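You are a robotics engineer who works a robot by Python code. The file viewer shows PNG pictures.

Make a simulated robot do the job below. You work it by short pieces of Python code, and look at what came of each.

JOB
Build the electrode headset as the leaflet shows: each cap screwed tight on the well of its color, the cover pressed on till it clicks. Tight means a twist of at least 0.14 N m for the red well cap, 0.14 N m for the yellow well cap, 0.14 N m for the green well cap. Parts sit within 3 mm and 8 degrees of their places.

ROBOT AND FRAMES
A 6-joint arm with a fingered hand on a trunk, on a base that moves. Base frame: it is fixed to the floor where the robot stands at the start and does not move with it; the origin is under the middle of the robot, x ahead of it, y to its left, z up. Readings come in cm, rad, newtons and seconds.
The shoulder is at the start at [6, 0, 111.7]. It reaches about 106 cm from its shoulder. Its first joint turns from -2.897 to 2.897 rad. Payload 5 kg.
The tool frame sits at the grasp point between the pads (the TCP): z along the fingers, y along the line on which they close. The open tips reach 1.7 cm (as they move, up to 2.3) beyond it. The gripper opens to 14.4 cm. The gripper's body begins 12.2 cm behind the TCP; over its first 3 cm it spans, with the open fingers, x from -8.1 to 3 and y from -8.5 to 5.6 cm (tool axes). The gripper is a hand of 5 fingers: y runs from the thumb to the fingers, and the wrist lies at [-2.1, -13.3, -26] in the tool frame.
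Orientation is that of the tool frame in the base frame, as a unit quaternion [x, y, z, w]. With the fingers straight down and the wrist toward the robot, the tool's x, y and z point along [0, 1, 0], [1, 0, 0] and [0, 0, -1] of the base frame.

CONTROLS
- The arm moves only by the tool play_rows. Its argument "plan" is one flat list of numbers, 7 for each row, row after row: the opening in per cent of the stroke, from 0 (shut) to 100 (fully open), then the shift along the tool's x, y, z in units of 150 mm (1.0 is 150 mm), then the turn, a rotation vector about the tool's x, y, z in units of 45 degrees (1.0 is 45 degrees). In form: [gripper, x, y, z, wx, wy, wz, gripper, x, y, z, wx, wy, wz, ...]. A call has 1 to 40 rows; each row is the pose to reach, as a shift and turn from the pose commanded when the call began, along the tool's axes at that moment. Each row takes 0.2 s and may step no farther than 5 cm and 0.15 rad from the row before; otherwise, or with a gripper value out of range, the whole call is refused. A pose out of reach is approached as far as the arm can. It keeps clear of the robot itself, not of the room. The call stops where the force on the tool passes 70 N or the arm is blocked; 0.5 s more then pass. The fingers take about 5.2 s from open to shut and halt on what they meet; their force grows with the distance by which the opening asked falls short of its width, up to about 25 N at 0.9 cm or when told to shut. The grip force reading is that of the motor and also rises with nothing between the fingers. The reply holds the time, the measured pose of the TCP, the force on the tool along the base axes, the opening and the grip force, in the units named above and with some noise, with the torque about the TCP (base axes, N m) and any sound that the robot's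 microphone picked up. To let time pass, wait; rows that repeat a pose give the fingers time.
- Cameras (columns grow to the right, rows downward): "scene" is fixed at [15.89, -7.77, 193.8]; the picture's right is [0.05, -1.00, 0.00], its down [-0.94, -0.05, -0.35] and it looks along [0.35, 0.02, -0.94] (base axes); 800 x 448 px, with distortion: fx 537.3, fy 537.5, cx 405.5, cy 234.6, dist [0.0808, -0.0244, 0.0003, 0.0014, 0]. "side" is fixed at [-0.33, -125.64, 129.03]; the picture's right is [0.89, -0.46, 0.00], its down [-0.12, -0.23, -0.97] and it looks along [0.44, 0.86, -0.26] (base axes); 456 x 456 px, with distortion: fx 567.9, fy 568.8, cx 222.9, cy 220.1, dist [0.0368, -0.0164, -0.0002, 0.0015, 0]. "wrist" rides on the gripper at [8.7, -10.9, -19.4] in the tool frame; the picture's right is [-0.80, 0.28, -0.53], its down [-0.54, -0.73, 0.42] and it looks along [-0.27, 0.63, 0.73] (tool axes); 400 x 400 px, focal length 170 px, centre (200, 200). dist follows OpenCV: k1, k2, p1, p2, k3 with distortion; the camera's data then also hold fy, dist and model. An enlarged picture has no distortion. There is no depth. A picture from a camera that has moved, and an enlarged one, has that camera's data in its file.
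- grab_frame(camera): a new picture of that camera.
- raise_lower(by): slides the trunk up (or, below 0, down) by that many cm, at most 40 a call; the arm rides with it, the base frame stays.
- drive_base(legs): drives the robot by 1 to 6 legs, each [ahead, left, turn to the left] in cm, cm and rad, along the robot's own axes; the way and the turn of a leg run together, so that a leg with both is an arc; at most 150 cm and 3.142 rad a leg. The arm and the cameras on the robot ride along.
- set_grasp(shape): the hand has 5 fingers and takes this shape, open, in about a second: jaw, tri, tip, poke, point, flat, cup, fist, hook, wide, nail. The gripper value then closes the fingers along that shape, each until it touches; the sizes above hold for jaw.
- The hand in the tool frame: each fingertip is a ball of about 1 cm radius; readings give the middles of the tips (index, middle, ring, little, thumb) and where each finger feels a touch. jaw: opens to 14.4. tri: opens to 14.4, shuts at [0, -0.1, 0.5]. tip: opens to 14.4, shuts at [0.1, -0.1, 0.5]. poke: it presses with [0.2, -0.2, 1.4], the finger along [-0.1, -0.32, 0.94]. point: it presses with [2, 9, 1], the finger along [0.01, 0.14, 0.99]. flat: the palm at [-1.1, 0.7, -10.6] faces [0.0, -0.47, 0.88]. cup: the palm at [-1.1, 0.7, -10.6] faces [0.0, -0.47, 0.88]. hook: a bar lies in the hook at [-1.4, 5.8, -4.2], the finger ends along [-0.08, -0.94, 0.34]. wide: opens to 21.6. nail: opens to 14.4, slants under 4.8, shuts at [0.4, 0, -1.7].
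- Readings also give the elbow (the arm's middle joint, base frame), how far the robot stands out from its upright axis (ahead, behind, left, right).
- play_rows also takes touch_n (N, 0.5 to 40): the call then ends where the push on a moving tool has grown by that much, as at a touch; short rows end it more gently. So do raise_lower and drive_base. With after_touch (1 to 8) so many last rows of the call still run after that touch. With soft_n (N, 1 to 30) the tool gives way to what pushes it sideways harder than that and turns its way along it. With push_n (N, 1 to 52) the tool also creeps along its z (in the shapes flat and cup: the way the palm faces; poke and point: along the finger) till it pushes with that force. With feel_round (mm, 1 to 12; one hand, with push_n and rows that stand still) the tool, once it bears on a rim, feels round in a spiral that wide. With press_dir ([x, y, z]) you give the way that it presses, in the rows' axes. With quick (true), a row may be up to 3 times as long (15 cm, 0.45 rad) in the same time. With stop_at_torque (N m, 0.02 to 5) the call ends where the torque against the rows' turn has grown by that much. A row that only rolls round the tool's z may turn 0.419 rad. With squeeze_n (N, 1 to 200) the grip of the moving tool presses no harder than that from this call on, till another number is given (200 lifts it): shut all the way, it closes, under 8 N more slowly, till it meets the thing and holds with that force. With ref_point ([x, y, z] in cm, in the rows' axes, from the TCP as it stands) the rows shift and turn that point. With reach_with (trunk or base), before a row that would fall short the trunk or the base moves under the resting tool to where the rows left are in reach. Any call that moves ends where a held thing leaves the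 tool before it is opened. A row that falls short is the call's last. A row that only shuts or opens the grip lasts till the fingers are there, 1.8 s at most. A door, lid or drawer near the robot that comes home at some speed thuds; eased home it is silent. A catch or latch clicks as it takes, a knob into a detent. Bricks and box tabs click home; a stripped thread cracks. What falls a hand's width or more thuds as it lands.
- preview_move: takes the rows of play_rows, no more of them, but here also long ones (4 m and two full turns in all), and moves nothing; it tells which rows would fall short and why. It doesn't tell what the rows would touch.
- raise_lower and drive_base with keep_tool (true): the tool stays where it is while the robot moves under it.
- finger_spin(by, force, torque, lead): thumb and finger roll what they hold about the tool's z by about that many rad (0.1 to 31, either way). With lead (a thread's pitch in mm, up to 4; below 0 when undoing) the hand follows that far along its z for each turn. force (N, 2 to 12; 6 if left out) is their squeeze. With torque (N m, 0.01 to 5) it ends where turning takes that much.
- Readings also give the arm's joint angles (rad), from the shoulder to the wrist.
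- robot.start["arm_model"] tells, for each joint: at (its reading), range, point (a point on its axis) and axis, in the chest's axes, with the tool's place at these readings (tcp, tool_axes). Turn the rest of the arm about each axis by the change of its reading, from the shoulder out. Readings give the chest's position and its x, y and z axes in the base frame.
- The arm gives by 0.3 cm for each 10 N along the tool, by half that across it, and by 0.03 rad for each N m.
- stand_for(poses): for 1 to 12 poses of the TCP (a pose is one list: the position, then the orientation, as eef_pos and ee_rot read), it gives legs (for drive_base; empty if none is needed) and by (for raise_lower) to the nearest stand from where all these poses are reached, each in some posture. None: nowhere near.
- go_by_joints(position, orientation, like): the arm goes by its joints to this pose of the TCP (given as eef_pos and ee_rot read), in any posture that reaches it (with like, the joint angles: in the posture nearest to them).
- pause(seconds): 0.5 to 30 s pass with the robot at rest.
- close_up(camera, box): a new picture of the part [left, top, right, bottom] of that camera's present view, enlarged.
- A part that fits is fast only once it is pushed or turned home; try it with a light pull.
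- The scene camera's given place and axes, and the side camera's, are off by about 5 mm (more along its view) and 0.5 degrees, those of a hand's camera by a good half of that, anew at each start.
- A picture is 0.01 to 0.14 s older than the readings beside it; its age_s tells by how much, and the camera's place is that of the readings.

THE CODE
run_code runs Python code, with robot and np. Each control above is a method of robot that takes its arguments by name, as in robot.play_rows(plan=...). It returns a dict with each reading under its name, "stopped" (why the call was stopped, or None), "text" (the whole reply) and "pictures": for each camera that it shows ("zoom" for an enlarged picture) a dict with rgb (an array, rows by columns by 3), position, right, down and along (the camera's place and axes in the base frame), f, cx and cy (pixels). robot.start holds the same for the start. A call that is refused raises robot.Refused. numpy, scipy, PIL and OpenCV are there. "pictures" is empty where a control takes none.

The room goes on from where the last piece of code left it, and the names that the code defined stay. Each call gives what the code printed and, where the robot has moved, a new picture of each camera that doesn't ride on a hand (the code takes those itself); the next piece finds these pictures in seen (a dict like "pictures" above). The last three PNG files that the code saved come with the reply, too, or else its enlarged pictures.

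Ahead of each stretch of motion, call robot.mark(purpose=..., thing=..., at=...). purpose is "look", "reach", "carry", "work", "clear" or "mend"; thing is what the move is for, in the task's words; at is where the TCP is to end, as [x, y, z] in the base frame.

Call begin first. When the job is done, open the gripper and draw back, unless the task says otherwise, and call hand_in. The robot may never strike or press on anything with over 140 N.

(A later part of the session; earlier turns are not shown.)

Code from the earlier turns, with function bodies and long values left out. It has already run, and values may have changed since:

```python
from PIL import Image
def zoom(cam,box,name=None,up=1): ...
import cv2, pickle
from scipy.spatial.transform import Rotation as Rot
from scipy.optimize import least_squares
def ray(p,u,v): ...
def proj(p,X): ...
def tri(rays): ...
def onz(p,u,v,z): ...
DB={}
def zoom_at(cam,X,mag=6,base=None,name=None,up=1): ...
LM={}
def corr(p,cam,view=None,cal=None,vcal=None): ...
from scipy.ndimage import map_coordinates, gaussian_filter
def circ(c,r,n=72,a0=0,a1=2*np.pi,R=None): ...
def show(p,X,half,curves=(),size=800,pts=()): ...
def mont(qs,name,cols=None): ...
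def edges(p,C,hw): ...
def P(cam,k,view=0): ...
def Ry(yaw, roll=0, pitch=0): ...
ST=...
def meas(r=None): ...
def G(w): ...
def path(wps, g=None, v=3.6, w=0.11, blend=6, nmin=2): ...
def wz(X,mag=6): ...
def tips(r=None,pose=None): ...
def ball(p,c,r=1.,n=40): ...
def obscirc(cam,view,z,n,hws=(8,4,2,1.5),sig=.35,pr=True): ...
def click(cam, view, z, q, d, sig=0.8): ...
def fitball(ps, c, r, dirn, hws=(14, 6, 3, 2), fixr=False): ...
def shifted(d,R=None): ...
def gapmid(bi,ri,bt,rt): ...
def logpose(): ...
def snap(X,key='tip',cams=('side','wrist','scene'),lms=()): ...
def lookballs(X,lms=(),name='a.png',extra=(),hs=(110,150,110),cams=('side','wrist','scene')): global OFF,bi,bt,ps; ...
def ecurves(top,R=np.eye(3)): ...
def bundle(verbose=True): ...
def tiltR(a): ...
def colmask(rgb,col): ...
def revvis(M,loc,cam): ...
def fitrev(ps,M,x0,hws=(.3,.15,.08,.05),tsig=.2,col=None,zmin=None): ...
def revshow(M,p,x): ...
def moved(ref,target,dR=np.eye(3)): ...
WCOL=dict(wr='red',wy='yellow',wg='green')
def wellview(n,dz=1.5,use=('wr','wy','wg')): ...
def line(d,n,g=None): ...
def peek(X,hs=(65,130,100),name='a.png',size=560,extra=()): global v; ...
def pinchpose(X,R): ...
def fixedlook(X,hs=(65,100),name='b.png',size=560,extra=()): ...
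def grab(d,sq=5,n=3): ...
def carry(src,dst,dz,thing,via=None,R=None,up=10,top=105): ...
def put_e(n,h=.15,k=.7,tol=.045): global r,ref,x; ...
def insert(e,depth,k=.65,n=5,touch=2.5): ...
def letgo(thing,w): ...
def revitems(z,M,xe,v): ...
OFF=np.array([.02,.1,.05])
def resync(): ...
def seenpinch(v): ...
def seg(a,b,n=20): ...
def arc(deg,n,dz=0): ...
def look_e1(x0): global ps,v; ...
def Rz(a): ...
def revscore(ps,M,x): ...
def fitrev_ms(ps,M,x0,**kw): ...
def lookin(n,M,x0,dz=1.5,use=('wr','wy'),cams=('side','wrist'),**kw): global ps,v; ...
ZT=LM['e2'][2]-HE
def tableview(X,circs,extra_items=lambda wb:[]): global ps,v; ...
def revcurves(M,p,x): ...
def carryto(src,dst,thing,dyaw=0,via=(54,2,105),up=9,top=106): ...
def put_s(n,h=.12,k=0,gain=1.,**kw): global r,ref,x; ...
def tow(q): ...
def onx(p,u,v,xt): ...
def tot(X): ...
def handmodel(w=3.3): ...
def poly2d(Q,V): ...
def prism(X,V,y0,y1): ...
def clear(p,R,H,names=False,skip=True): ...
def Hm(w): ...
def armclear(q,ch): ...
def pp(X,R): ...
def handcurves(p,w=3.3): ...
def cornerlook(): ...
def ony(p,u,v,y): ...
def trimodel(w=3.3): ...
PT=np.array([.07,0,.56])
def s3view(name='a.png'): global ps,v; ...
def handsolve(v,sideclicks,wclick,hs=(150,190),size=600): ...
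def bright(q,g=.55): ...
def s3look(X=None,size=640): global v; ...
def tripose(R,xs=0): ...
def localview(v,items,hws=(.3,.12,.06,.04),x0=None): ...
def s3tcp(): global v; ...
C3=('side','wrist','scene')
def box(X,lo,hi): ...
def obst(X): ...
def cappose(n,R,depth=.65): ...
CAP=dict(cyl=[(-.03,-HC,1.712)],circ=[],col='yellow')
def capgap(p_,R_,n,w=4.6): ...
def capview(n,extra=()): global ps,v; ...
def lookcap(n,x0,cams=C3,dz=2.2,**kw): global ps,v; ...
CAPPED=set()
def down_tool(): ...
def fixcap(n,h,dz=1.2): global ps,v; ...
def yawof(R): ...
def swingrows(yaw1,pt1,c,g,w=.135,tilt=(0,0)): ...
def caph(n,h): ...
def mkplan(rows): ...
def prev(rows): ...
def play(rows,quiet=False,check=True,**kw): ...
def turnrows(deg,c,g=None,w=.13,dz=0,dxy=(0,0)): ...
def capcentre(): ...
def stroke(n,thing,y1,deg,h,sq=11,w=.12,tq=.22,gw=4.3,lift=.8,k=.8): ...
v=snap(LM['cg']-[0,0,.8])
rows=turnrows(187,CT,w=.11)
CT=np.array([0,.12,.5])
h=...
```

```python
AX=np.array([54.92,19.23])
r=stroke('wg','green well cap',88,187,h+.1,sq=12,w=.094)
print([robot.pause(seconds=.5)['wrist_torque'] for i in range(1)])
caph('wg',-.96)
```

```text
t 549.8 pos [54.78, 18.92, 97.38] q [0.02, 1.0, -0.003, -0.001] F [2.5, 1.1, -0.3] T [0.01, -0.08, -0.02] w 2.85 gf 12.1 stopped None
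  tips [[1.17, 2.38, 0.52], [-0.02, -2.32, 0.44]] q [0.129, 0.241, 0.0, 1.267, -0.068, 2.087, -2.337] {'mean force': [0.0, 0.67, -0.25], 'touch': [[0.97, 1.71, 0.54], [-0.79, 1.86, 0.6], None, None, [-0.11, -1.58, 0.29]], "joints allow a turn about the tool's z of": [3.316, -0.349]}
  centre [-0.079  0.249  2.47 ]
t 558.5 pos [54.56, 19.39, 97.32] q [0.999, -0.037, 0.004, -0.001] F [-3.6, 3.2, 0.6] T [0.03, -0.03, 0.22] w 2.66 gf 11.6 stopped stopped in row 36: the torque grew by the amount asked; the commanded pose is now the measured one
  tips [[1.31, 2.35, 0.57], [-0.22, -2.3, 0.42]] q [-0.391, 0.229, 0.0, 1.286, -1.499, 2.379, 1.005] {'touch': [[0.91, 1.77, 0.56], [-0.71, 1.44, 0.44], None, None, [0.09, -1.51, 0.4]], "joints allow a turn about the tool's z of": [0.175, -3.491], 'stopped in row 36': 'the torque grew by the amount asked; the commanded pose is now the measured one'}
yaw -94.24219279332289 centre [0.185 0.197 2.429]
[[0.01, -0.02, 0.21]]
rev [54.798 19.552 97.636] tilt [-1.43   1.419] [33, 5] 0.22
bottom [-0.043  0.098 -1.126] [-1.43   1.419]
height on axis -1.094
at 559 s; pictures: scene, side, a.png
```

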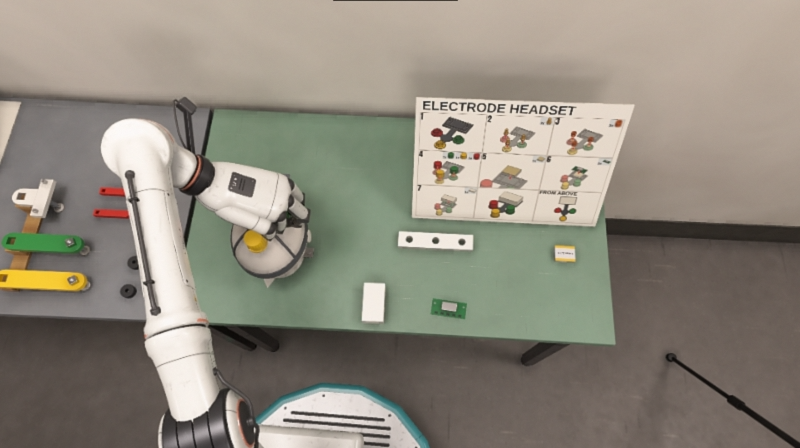

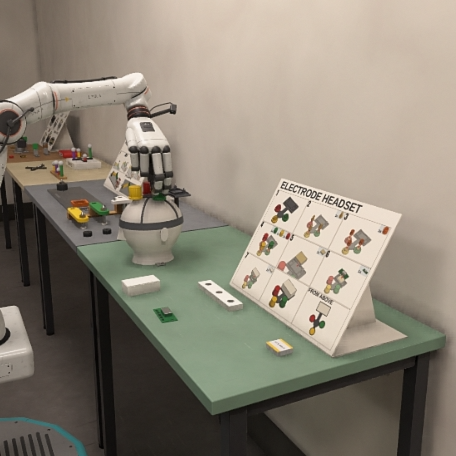

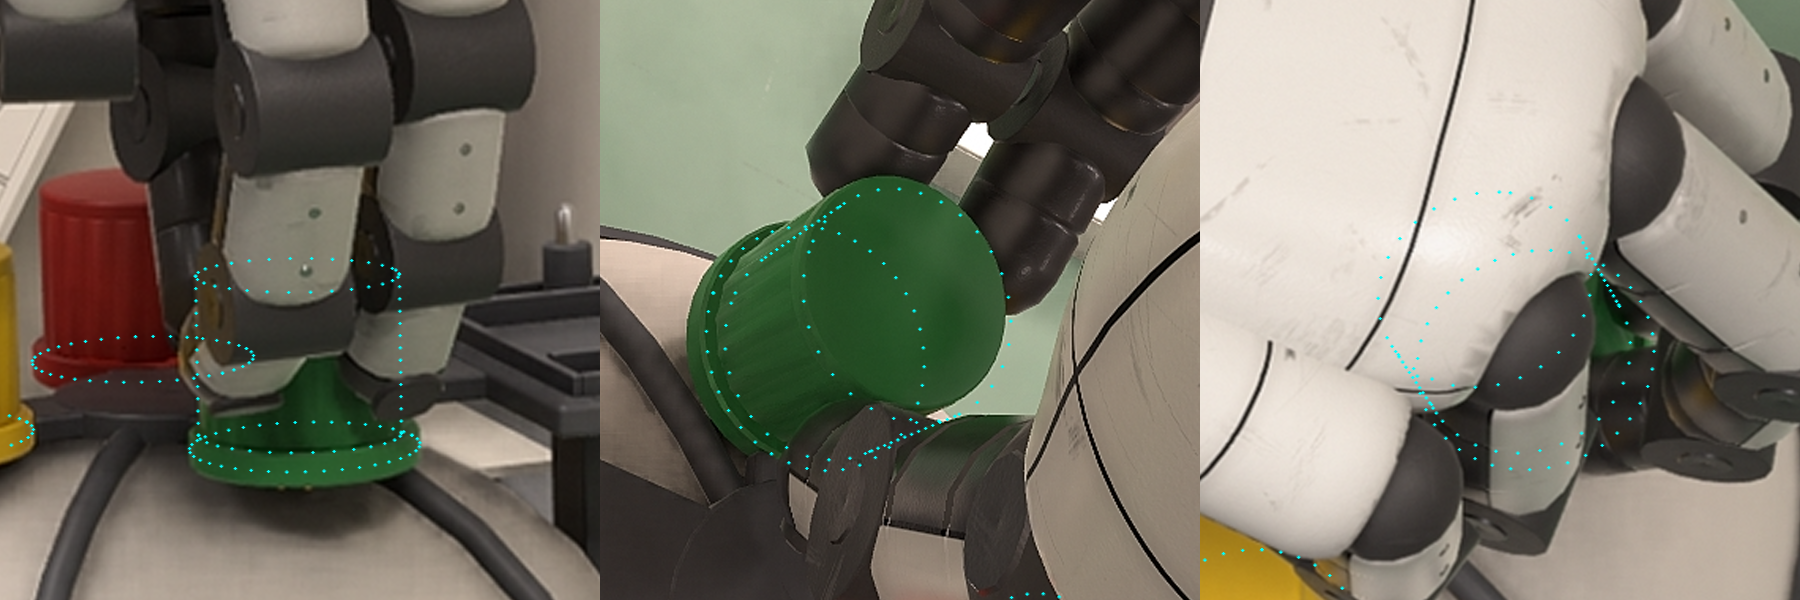

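```python
CAPPED.add('wg')
for k in LM:
    if k[:3] in('tra','pin','bat','pcb','hol','cov') or k[:2]=='sh': print(k,LM[k])
print([k for k in DB if k[2]!='tip'])
TC=np.array([61.72,23.35,95.3])
mont([show(P('scene','tray',0),TC,150,[],950),show(P('side','tray',0),TC,100,[],950)],'a.png')
```

```text
batHH [ 57.888 -38.547  77.122]
batHL [ 57.86  -42.928  77.12 ]
batLH [ 54.384 -38.496  77.12 ]
batLL [ 54.341 -42.886  77.118]
covHH [46.643  3.775 78.67 ]
covHL [46.716 -0.792 78.67 ]
covLH [38.257  3.651 78.671]
covLL [38.356 -0.939 78.669]
holeH [ 43.462 -11.957  76.164]
holeL [ 42.832 -18.317  76.221]
pcbHH [ 44.489 -11.457  76.175]
pcbHL [ 43.771 -19.004  76.174]
pcbLH [ 40.961 -11.109  76.175]
pcbLL [ 40.244 -18.669  76.173]
pinH [62.576 26.546 96.921]
pinL [62.577 20.146 96.922]
shHH [ 43.646 -13.614  77.079]
shHL [ 43.386 -16.745  77.078]
shLH [ 41.932 -13.452  77.078]
shLL [ 41.65  -16.586  77.078]
trayHH [64.193 27.681 95.021]
trayHL [64.202 18.914 95.022]
trayLH [59.299 27.665 95.019]
trayLL [59.257 18.89  95.024]
[('scene', 0, 'e1'), ('side', 0, 'e1'), ('wrist', 0, 'e1'), ('scene', 0, 'e2'), ('side', 0, 'e2'), ('wrist', 0, 'e2'), ('scene', 0, 'e3'), ('side', 0, 'e3'), ('wrist', 0, 'e3'), ('scene', 0, 's1'), ('side', 0, 's1'), ('wrist', 0, 's1'), ('scene', 0, 's2'), ('side', 0, 's2'), ('wrist', 0, 's2'), ('scene', 0, 's3'), ('side', 0, 's3'), ('wrist', 0, 's3'), ('scene', 0, 'cr'), ('side', 0, 'cr'), ('wrist', 0, 'cr'), ('scene', 0, 'cg'), ('side', 0, 'cg'), ('wrist', 0, 'cg'), ('scene', 0, 'cy'), ('side', 0, 'cy'), ('wrist', 0, 'cy'), ('scene', 0, 'bat'), ('side', 0, 'bat'), ('wrist', 0, 'bat'), ('scene', 0, 'pcb'), ('side', 0, 'pcb'), ('wrist', 0, 'pcb'), ('scene', 0, 'cov'), ('side', 0, 'cov'), ('wrist', 0, 'cov'), ('scene', 0, 'rack'), ('side', 0, 'rack'), ('wrist',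 0, 'rack'), ('scene', 0, 'wells'), ('side', 0, 'wells'), ('scene', 0, 'tray'), ('side', 0, 'tray'), ('scene', 0, 'tFR'), ('side', 0, 'tFR'), ('wrist', 0, 'tFR'), ('scene', 0, 'tFL'), ('side', 0, 'tFL'), ('scene', 0, 'tBL'), ('side', 0, 'tBL'), ('wrist', 0, 'tBL'), ('scene', 0, 'tBR'), ('side', 0, 'tBR'), ('wrist', 0, 'tBR'), ('scene', 0, 'lTR'), ('side', 0, 'lTR'), ('wrist', 0, 'lTR'), ('scene', 0, 'lTL'), ('side', 0, 'lTL'), ('wrist', 0, 'lTL'), ('scene', 0, 'lBL'), ('side', 0, 'lBL'), ('wrist', 0, 'lBL'), ('scene', 0, 'lBR'), ('side', 0, 'lBR'), ('wrist', 0, 'lBR'), ('wrist', 1, 's1'), ('wrist', 1, 's2'), ('wrist', 1, 'cr'), ('wrist', 1, 'e2'), ('wrist', 1, 'e3'), ('wrist', 1, 'rh3'), ('wrist', 1, 'rh2'), ('wrist', 1, 'holeL'), ('wrist', 2, 's1'), ('wrist', 2, 's2'), ('wrist', 2, 'cr'), ('wrist', 2, 'rh3'), ('wrist', 2, 'rh2'), ('wrist', 2, 'rh1'), ('wrist', 3, 's1'), ('wrist', 3, 's2'), ('wrist', 3, 'cr'), ('wrist', 3, 'rh3'), ('wrist', 3, 'rh1'), ('wrist', 6, 'wr'), ('wrist', 6, 'wy'), ('wrist', 6, 'wg'), ('wrist', 7, 'wy'), ('wrist', 7, 'wr'), ('wrist', 8, 'wy'), ('wrist', 8, 'wr'), ('wrist', 10, 's1'), ('wrist', 10, 's2'), ('wrist', 10, 'cr'), ('wrist', 10, 'rh3'), ('wrist', 12, 'wg'), ('wrist', 12, 'wy'), ('wrist', 12, 'wr'), ('wrist', 13, 'wg'), ('wrist', 13, 'wy'), ('wrist', 13, 'wr'), ('wrist', 14, 'wg'), ('wrist', 14, 'wy'), ('wrist', 14, 'wr'), ('wrist', 16, 'cg'), ('wrist', 16, 'rh2'), ('wrist', 16, 'rh1'), ('wrist', 17, 'cg'), ('wrist', 17, 'rh2'), ('wrist', 17, 'rh1'), ('wrist', 17, 'rh3'), ('wrist', 25, 'wy'), ('wrist', 25, 'wr'), ('wrist', 26, 'wy'), ('wrist', 26, 'wr'), ('wrist', 27, 'wy'), ('wrist', 27, 'wr'), ('wrist', 28, 'wy'), ('wrist', 28, 'wr'), ('wrist', 29, 'wy'), ('wrist', 29, 'wr'), ('wrist', 34, 'wg'), ('wrist', 34, 'wy'), ('wrist', 34, 'wr'),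 ('wrist', 35, 'wg'), ('wrist', 35, 'wy'), ('wrist', 35, 'wr'), ('wrist', 36, 'wg'), ('wrist', 36, 'wy'), ('wrist', 36, 'wr'), ('wrist', 37, 'wg'), ('wrist', 37, 'wy'), ('wrist', 37, 'wr'), ('wrist', 45, 'wy'), ('wrist', 45, 'wr'), ('wrist', 46, 'wy'), ('wrist', 46, 'wr'), ('wrist', 47, 'wy'), ('wrist', 47, 'wr'), ('wrist', 63, 'wy'), ('wrist', 63, 'wr'), ('wrist', 64, 'wy'), ('wrist', 64, 'wr'), ('wrist', 65, 'wy'), ('wrist', 65, 'wr'), ('wrist', 66, 'wy'), ('wrist', 66, 'wr')]
at 559 s; pictures: a.png
```

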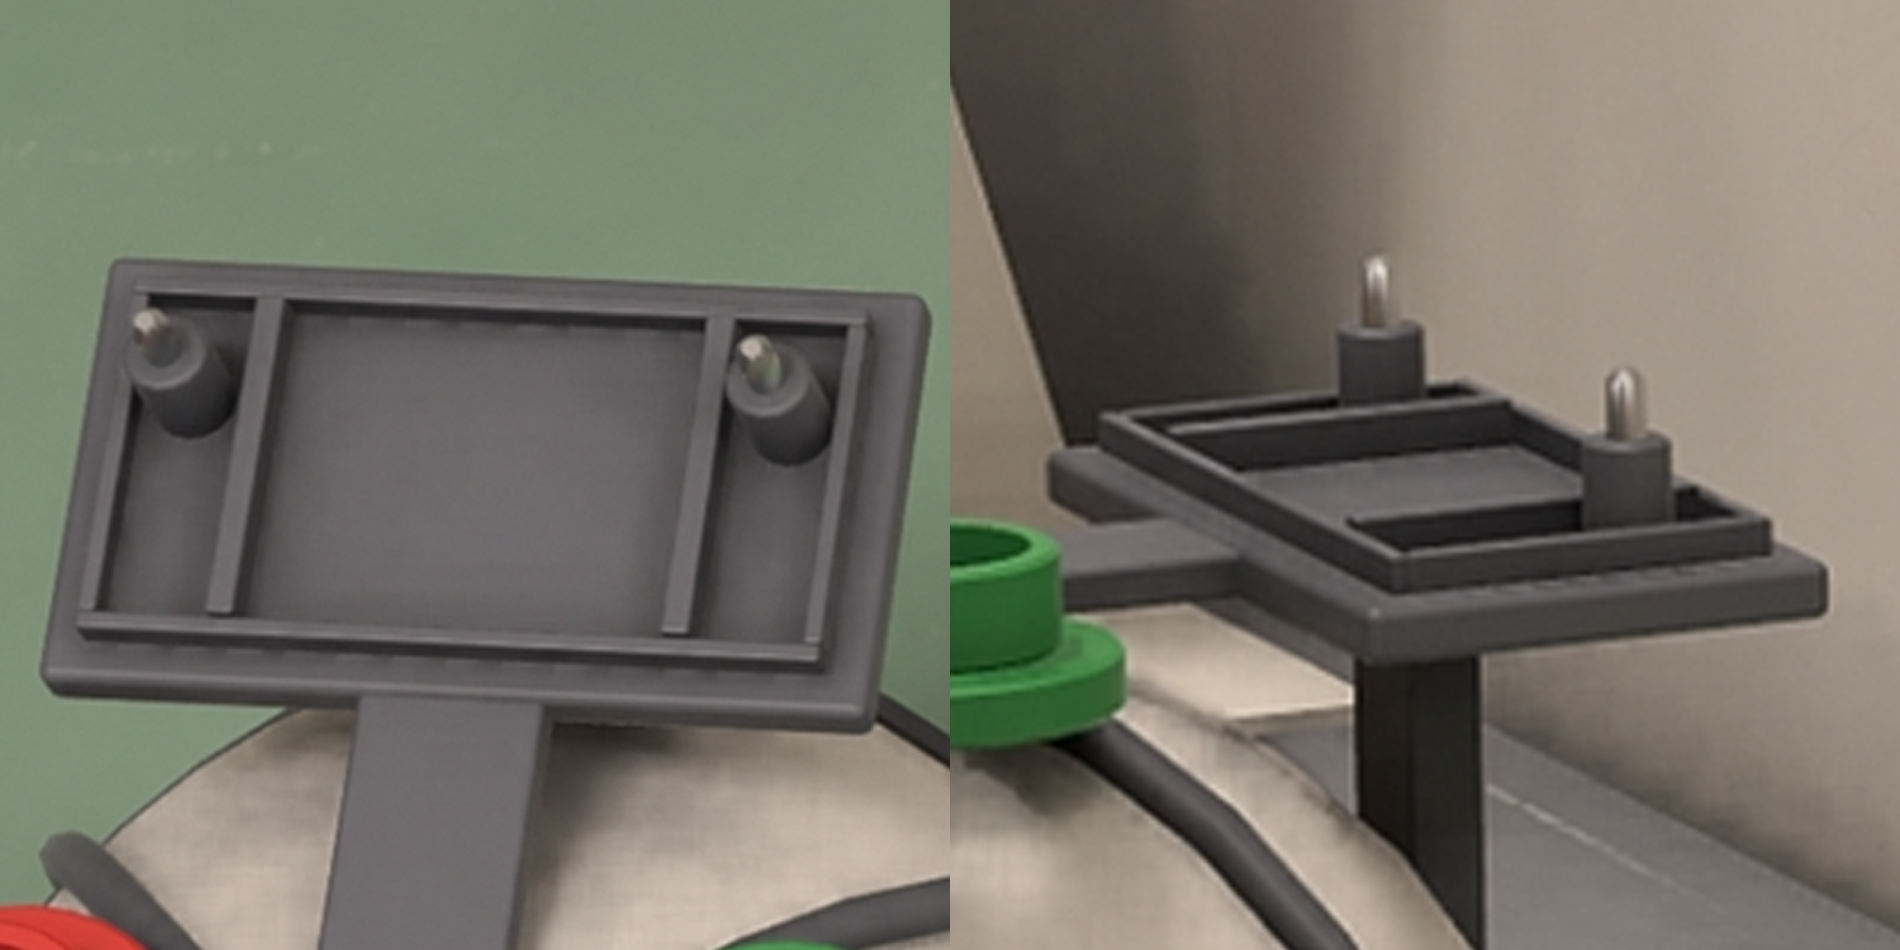

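```python
qa=show(P('scene','tray',0),TC,150,[],950); qb=show(P('side','tray',0),TC,100,[],950)
for n,a,b in [('rimLH',(77,623),(1099,415)),('rimLL',(819,657),(1396,561)),('rimHL',(866,312),(1771,520)),('rimHH',(135,279),(1470,379)),('ribH_in_far',(284,297),(1510,402)),('ribL_in_near',(664,632),(1345,519)),('postL',(765,381),(1627,440)),('postH',(163,355),(1379,327)),('pinL',(754,348),(1625,368)),('pinH',(148,322),(1377,256))]:
    X,e=tri([ray(qa,*a),ray(qb,b[0]-950,b[1])]); print(n,X,np.round(e,3))
for n,a in [('ribH in near',(232,613)),('ribH in far',(284,297)),('ribL in near',(664,632)),('ribL in far',(707,316)),('ribH out',(207,612)),('ribL out',(688,633))]: print(n,onz(qa,*a,95.45))
for n,a in [('near rim in',(440,626)),('near rim out',(440,639)),('far rim in',(500,306)),('far rim out',(500,295)),('left in',(120,450)),('left out',(106,450)),('right in',(829,480)),('right out',(843,480))]: print(n,onz(qa,*a,95.4))
zs=[zoom('scene',b) for b in ([478,152,548,191],[540,156,615,196],[410,180,482,222],[476,184,610,226])]
Image.fromarray(np.vstack([np.hstack([cv2.resize(z['rgb'],(900,504)) for z in zs[i:i+2]]) for i in(0,2)])).save('a.png')
mont([show(P(c,k,0),X,h,[],600) for c,hs in(('scene',(90,130,130)),('side',(100,120,130))) for (k,X),h in zip((('bat',[56.1,-40.7,77]),('pcb',[42.35,-15.05,76.3]),('cov',[42.5,1.45,77.5])),hs)],'b.png',3)
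```

```text
rimLH [59.754 27.259 95.397] [0.018 0.018]
rimLL [59.772 19.431 95.355] [0.003 0.003]
rimHL [63.802 19.444 95.362] [0.015 0.015]
rimHH [63.833 27.26  95.373] [0.032 0.032]
ribH_in_far [63.621 25.62  95.459] [0. 0.]
ribL_in_near [59.921 21.066 95.459] [0.015 0.015]
postL [62.57  20.18  96.158] [0.019 0.019]
postH [62.554 26.546 96.176] [0.013 0.013]
pinL [62.565 20.133 96.906] [0.002 0.002]
pinH [62.546 26.494 96.936] [0.004 0.004]
ribH in near [59.941 25.628 95.45 ]
ribH in far [63.626 25.623 95.45 ]
ribL in near [59.941 21.066 95.45 ]
ribL in far [63.616 21.103 95.45 ]
ribH out [59.94  25.892 95.45 ]
ribL out [59.941 20.813 95.45 ]
near rim in [59.919 23.44  95.4  ]
near rim out [59.771 23.419 95.4  ]
far rim in [63.653 23.331 95.4  ]
far rim out [63.782 23.349 95.4  ]
left in [61.785 27.11  95.4  ]
left out [61.777 27.257 95.4  ]
right in [61.794 19.577 95.4  ]
right out [61.801 19.429 95.4  ]
at 559 s; pictures: a.png, b.png
```

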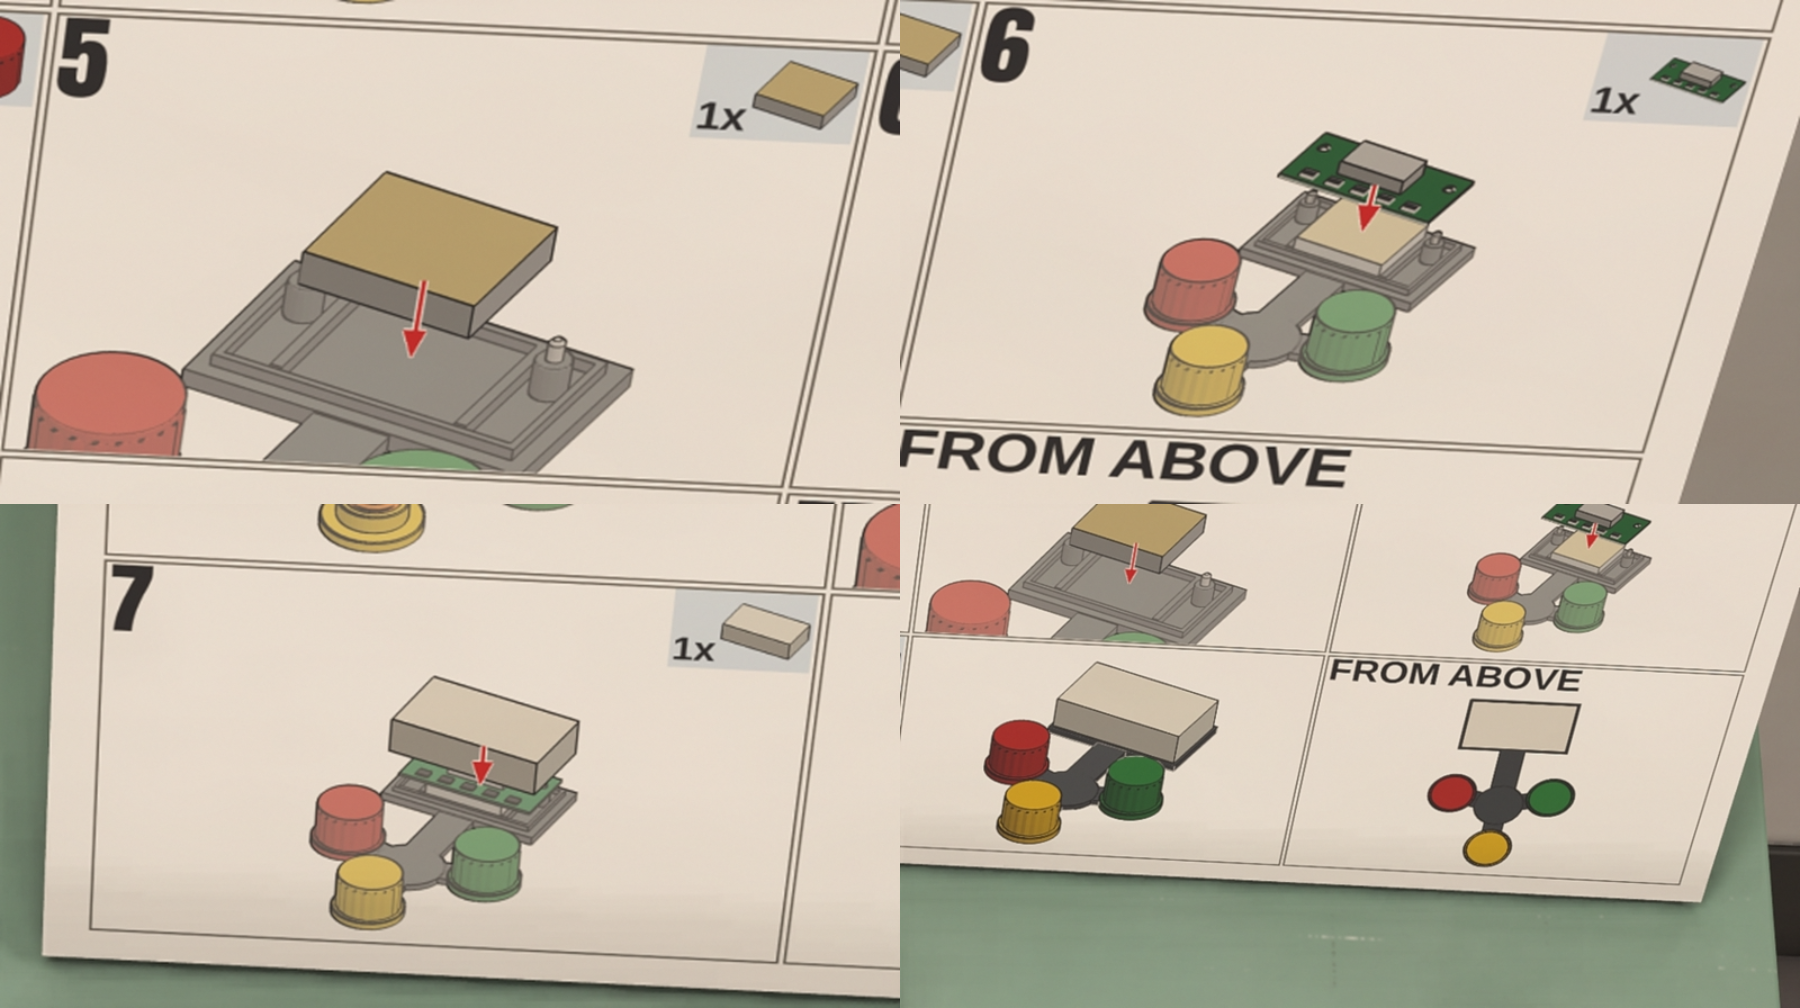

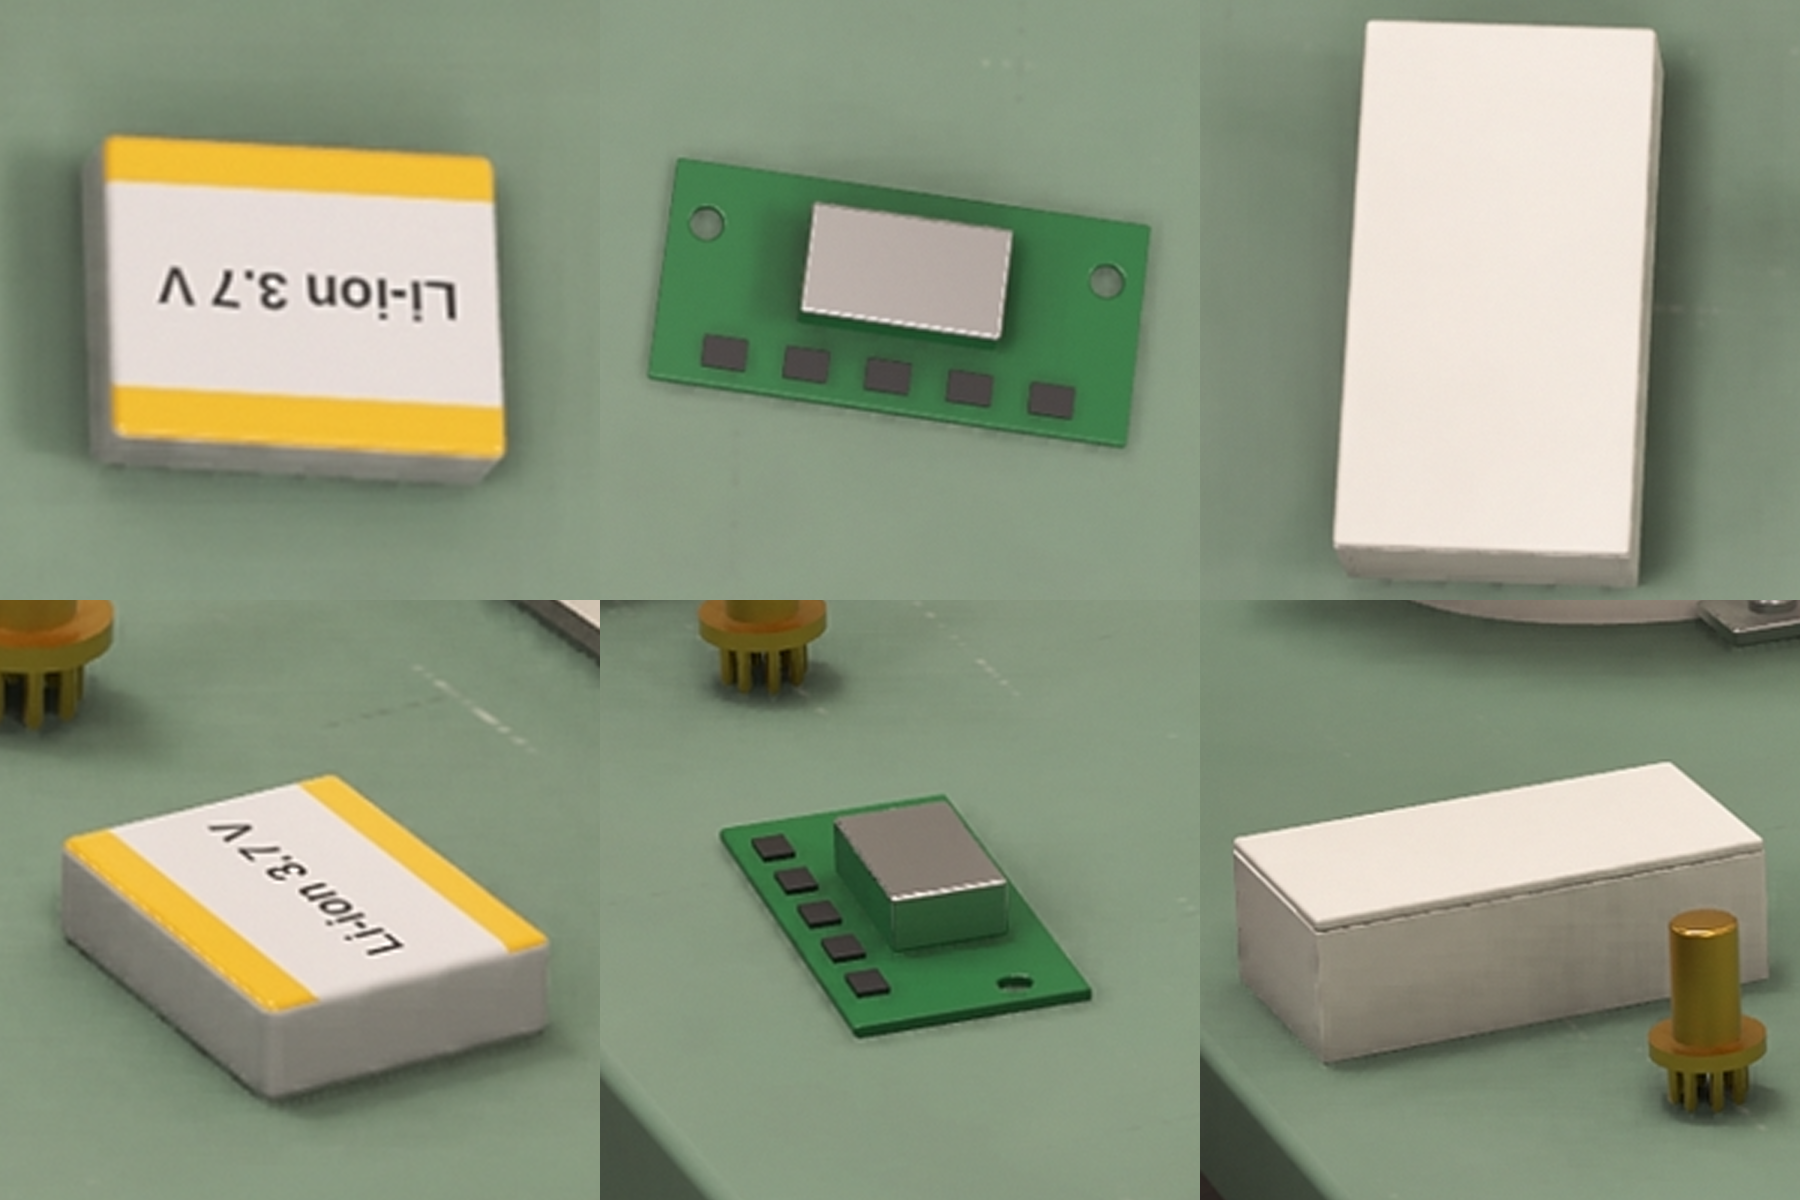

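```python
TC=np.array([61.785,23.35,95.0])
def boxw(c,h,col,n=16,top=True,bottom=True,vert=True):
    # edges of a box: (points, normals of the two faces, colour)
    c=np.array(c,float);h=np.array(h,float);E=[];I=np.eye(3)
    for a in range(3):
        b,d=[k for k in range(3) if k!=a]
        for sb in(-1,1):
            for sd in(-1,1):
                if a==2 and not vert: continue
                if a!=2 and ((sd>0 and not top) or (sd<0 and not bottom)): continue
                m=c+sb*h[b]*I[b]+sd*h[d]*I[d]
                E.append((seg(m-h[a]*I[a],m+h[a]*I[a],max(5,int(n*h[a]/2))),[sb*I[b],sd*I[d]],col))
    return E
_cm=colmask
def colmask(rgb,col):
    if col in('light','pcb','bat','shield','dark'):
        h=cv2.cvtColor(cv2.GaussianBlur(rgb,(0,0),.7),cv2.COLOR_RGB2HSV).astype(float);H,S,V=h[...,0]*2,h[...,1]/255,h[...,2]
        return {'light':(S<.22)&(V>95)&((H<70)|(H>200)),'pcb':(H>105)&(H<160)&(S>.38)&(V>20),'bat':((S<.2)&(V>85)&((H<70)|(H>200)))|((H>30)&(H<60)&(S>.5)),'shield':V>=0,'dark':V<135}[col].astype(float)
    return _cm(rgb,col)
BAT=boxw([0,0,.555],[1.757,2.193,.555],'bat')
COV=boxw([0,0,1.33],[2.29,4.19,1.33],'light',n=10)
PCB=boxw([0,0,.082],[1.772,3.795,.082],'pcb',n=10,bottom=False,vert=False)+boxw([.29,0,.615],[.867,1.572,.452],'shield',n=14,bottom=False,vert=False)+[(circ(np.array([.79,s*3.2,.164]),.25,16),[np.array([0,0,1.])],'pcb') for s in(1,-1)]
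def wcurves(W,p,x):
    R=Rot.from_rotvec(x[3:]).as_matrix(); cam=R.T@(np.array(p['position'])-x[:3])
    return [(C@R.T+x[:3],c) for C,N,c in W if max(n@(cam-C.mean(0)) for n in N)>0]
def wshow(W,p,x): return [C for C,c in wcurves(W,p,x)]
def wedges(W,p,x,hw,ms):
    R=Rot.from_rotvec(x[3:]).as_matrix(); out=[]
    for C,c in wcurves(W,p,x):
        e,nrm,ok=edges(p,C,max(1.5,hw*p['f']/np.linalg.norm(C.mean(0)-p['position'])))
        if c not in ms: ms[c]=colmask(p['rgb'],c)
        a=map_coordinates(ms[c],(e+2*nrm)[:,::-1].T,order=1);b=map_coordinates(ms[c],(e-2*nrm)[:,::-1].T,order=1)
        H_,W_=p['rgb'].shape[:2]
        out.append(((C-x[:3])@R,e,nrm,ok&(np.maximum(a,b)>.6)&(e>2).all(1)&(e<[W_-3,H_-3]).all(1)))
    return [np.concatenate(k) for k in zip(*out)]
def fitw(ps,W,x0,hws=(.25,.12,.07,.04),tsig=.1,quiet=False,MS=None):
    x0=np.array(x0,float);x=x0.copy();MS=MS or [{} for p in ps]
    for hw in hws:
        E=[wedges(W,p,x,hw,m) for p,m in zip(ps,MS)]
        f=lambda x:np.concatenate([((proj(p,L@Rot.from_rotvec(x[3:]).as_matrix().T+x[:3])-e)*n).sum(1)[ok] for p,(L,e,n,ok) in zip(ps,E)]+[(x[3:]-x0[3:])/tsig,(x[:3]-x0[:3])*.5])
        x=least_squares(f,x,loss='cauchy',f_scale=max(.4,hw*8)).x
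    res=f(x)[:-6]; sc=np.exp(-res**2/(2*.5**2)).sum()
    if not quiet: print('fit',x[:3],'rot',np.degrees(x[3:]),[int(k[3].sum()) for k in E],round(np.median(abs(res)),2),'score',round(sc))
    return x,sc
def fitw_ms(ps,W,x0,sp=.2,ang=3,n=14):
    MS=[{} for p in ps];rng=np.random.default_rng(0);c=[fitw(ps,W,x0,quiet=True,MS=MS)]
    for i in range(n): c.append(fitw(ps,W,np.array(x0)+np.r_[rng.normal(0,sp,3),np.radians(rng.normal(0,ang,3))],hws=(.16,.09,.05,.04),tsig=.05,quiet=True,MS=MS))
    return fitw(ps,W,max(c,key=lambda a:a[1])[0],hws=(.06,.04),tsig=.3,MS=MS)[0]
def pose4(pre,z,yaw0=0):
    A=np.array([LM[pre+k] for k in('HH','HL','LH','LL')]); d=(A[0]-A[1]+A[2]-A[3]); d2=(A[0]-A[2]+A[1]-A[3])
    return np.r_[A.mean(0)[:2],z,0,0,np.arctan2(-d[0]+d2[1],d[1]+d2[0])+np.radians(yaw0)]
XB=pose4('bat',ZT);XP=pose4('pcb',ZT);XC=pose4('cov',ZT,-90)
qs=[]
for k,W,X in(('bat',BAT,XB),('pcb',PCB,XP),('cov',COV,XC)):
    print(k,X[:3],np.degrees(X[5])); ps=[P(c,k,0) for c in('scene','side')]; fitw(ps,W,X,hws=(.06,.04))
    qs+=[show(p,X[:3]+[0,0,.5],120,wshow(W,p,X),600) for p in ps]
mont(qs[::2]+qs[1::2],'a.png',3)
resync(); R_=Ry(np.degrees(XB[5])); TP=np.r_[XB[:2],ZT+1.88]-R_@np.array([0,-.05,0])
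rows=path([(ST['p']+[0,0,8],ST['R']),(np.array([54,-8,102.]),Ry(-45)),(TP+[-1,0,10],R_),(TP-OFF+[0,0,1.0],R_)],g=G(4.3),blend=8)
rows=[(G(4.3) if i<4 else G(5.2),p,R) for i,(g,p,R) in enumerate(rows)]
print(len(rows)); prev(rows); print([clear(p,R,trimodel(5.0)) for g,p,R in rows],clear(TP,R_,trimodel(5),True))
```

```text
bat [ 56.118 -40.714  76.01 ] -0.5900383288501753
fit [ 56.139 -40.703  75.996] rot [ 0.299 -0.834 -0.806] [84, 73] 0.26 score 112
pcb [ 42.366 -15.06   76.01 ] -5.456323396059985
fit [ 42.377 -15.058  76.018] rot [ 0.183 -1.092 -5.581] [99, 61] 0.29 score 112
cov [42.493  1.424 76.01 ] -89.02120261839607
fit [42.496  1.439 76.011] rot [ -0.035   0.03  -89.075] [103, 104] 0.24 score 171
26
every row is in reach
fingertips at the last pose, as now bent (base frame): [[58.4, -39.6, 77.8], [58.1, -42.2, 78.0], [55.4, -44.4, 87.7], [55.1, -46.1, 88.5], [53.7, -41.1, 78.0]]
[-1.82, -0.08, 2.58, 4.65, 4.93, 4.63, 6.05, 8.77, 9.0, 9.0, 9.0, 9.0, 9.0, 9.0, 9.0, 9.0, 9.0, 9.0, 9.0, 8.76, 7.72, 6.23, 4.5, 3.13, 2.28, 1.97] {'wall': (26.84, 'mid'), 'leaf': (1.48, 'mid'), 'wedge': (2.99, 'idx'), 'foot': (3.37, 'mid'), 'table': (3.55, 'mid'), 'tray': (46.55, 'cam'), 'head': (45.36, 'cam')}
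at 559 s; pictures: scene, side, a.png
```

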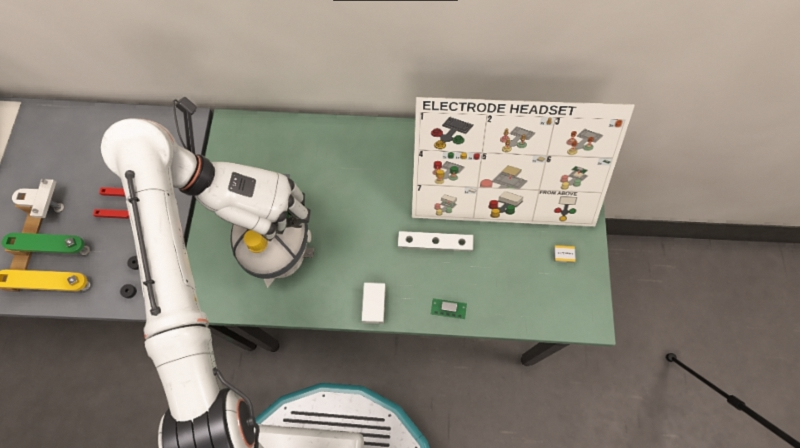

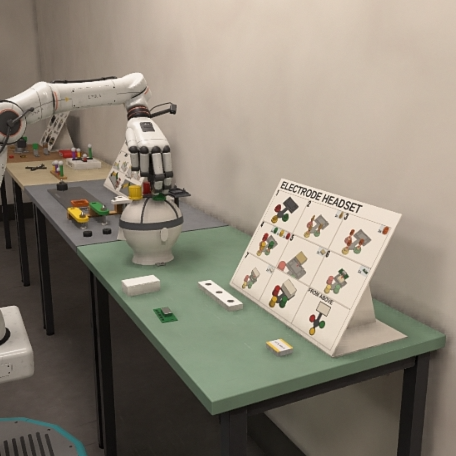

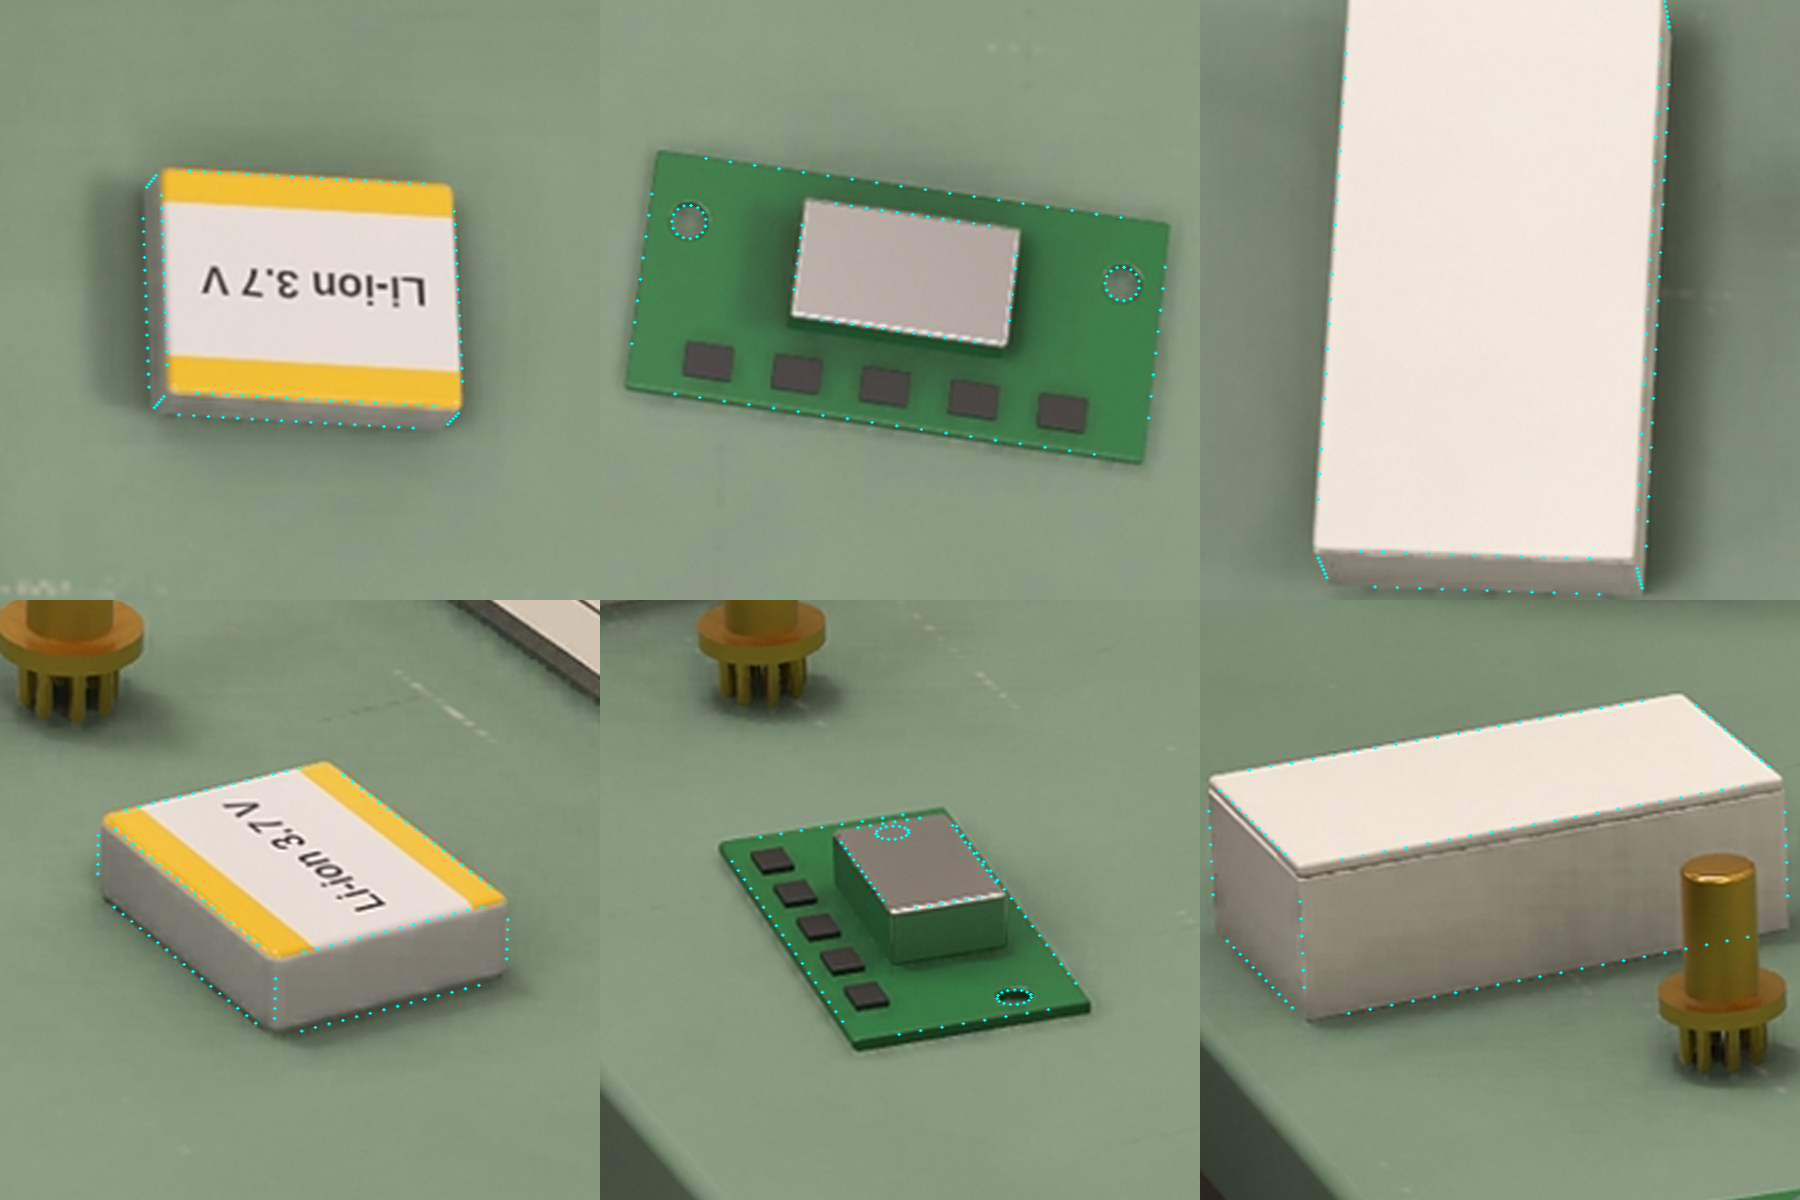

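```python
rows=path([(ST['p']+[0,0,8],ST['R']),(np.array([54,-8,102.]),Ry(-45)),(TP+[-1,0,10],R_),(TP-OFF+[0,0,1.3],R_)],g=G(4.3),blend=8)
rows=[(G(4.3) if i<4 else G(5.0),p,R) for i,(g,p,R) in enumerate(rows)]
letgo('green well cap',4.3)
robot.mark(purpose='reach',thing='battery',at=list(TP))
r=play(rows+[rows[-1]])
def partview(W,X,hs=(130,200,140),up=.8):
    global v,ps
    logpose(); c=X[:3]+[0,0,up]; v=snap(c); z=DB[('wrist',v,'tip')]
    localview(v,[(z,C,col) for C,col in wcurves(W,P('wrist','tip',v),X)],hws=(.4,.2,.1,.05)); ps=[P(c_,'tip',v) for c_ in C3]
    mR=meas()[1];p_=seenpinch(v)-mR@PT;T=np.array(ST['r']['fingertips'])
    mont([show(p,c,h,wshow(W,p,X)+[ball(p,p_+mR@T[i],rr) for i,rr in((0,.98),(1,.98),(4,1.12))],640) for p,h in zip(ps,hs)],'a.png'); return p_
ptcp=partview(BAT,XB,(160,200,140)); print(ptcp,TP-ptcp)
for n in WCOL:
    M=dict(CAP,col=WCOL[n]); zs=[corr(zoom_at(c,LM[n]),c) for c in('side','scene')]; xx=fitrev_ms(zs,M,np.r_[LM[n]+[0,0,1.8],0,0]); print(n,xx[:3]-LM[n])
zs=fixedlook(np.array([56,23.4,96.]),hs=(190,330),size=800)
```

```text
t 568.1 pos [56.25, -40.83, 78.61] q [0.711, 0.703, 0.0, -0.003] F [-0.2, 0.2, 0.2] T [-0.03, 0.01, -0.02] w 5.06 gf 0.0 stopped None
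  tips [[1.18, 3.54, 0.55], [-0.09, -3.6, 0.36]] q [0.941, 0.773, 0.0, 0.929, 0.216, 1.306, -1.497] {"joints allow a turn about the tool's z of": [2.269, -0.349]}
view [ 0.03   0.058 -0.079] [-0.246 -0.003 -0.055] [13, 14, 14, 11, 17, 17, 4, 2, 4] 0.63
[ 56.096 -40.741  78.658] [ 0.072  0.026 -0.768]
rev [54.868 27.445 97.639] tilt [-0.77   0.125] [0, 131] 0.29
wr [0.073 0.063 1.634]
rev [49.294 23.415 97.81 ] tilt [-0.477 -0.012] [0, 137] 0.41
wy [0.004 0.008 1.806]
rev [54.891 19.468 97.55 ] tilt [0.087 0.642] [0, 119] 0.25
wg [0.119 0.083 1.545]
at 568 s; pictures: scene, side, a.png, b.png
```

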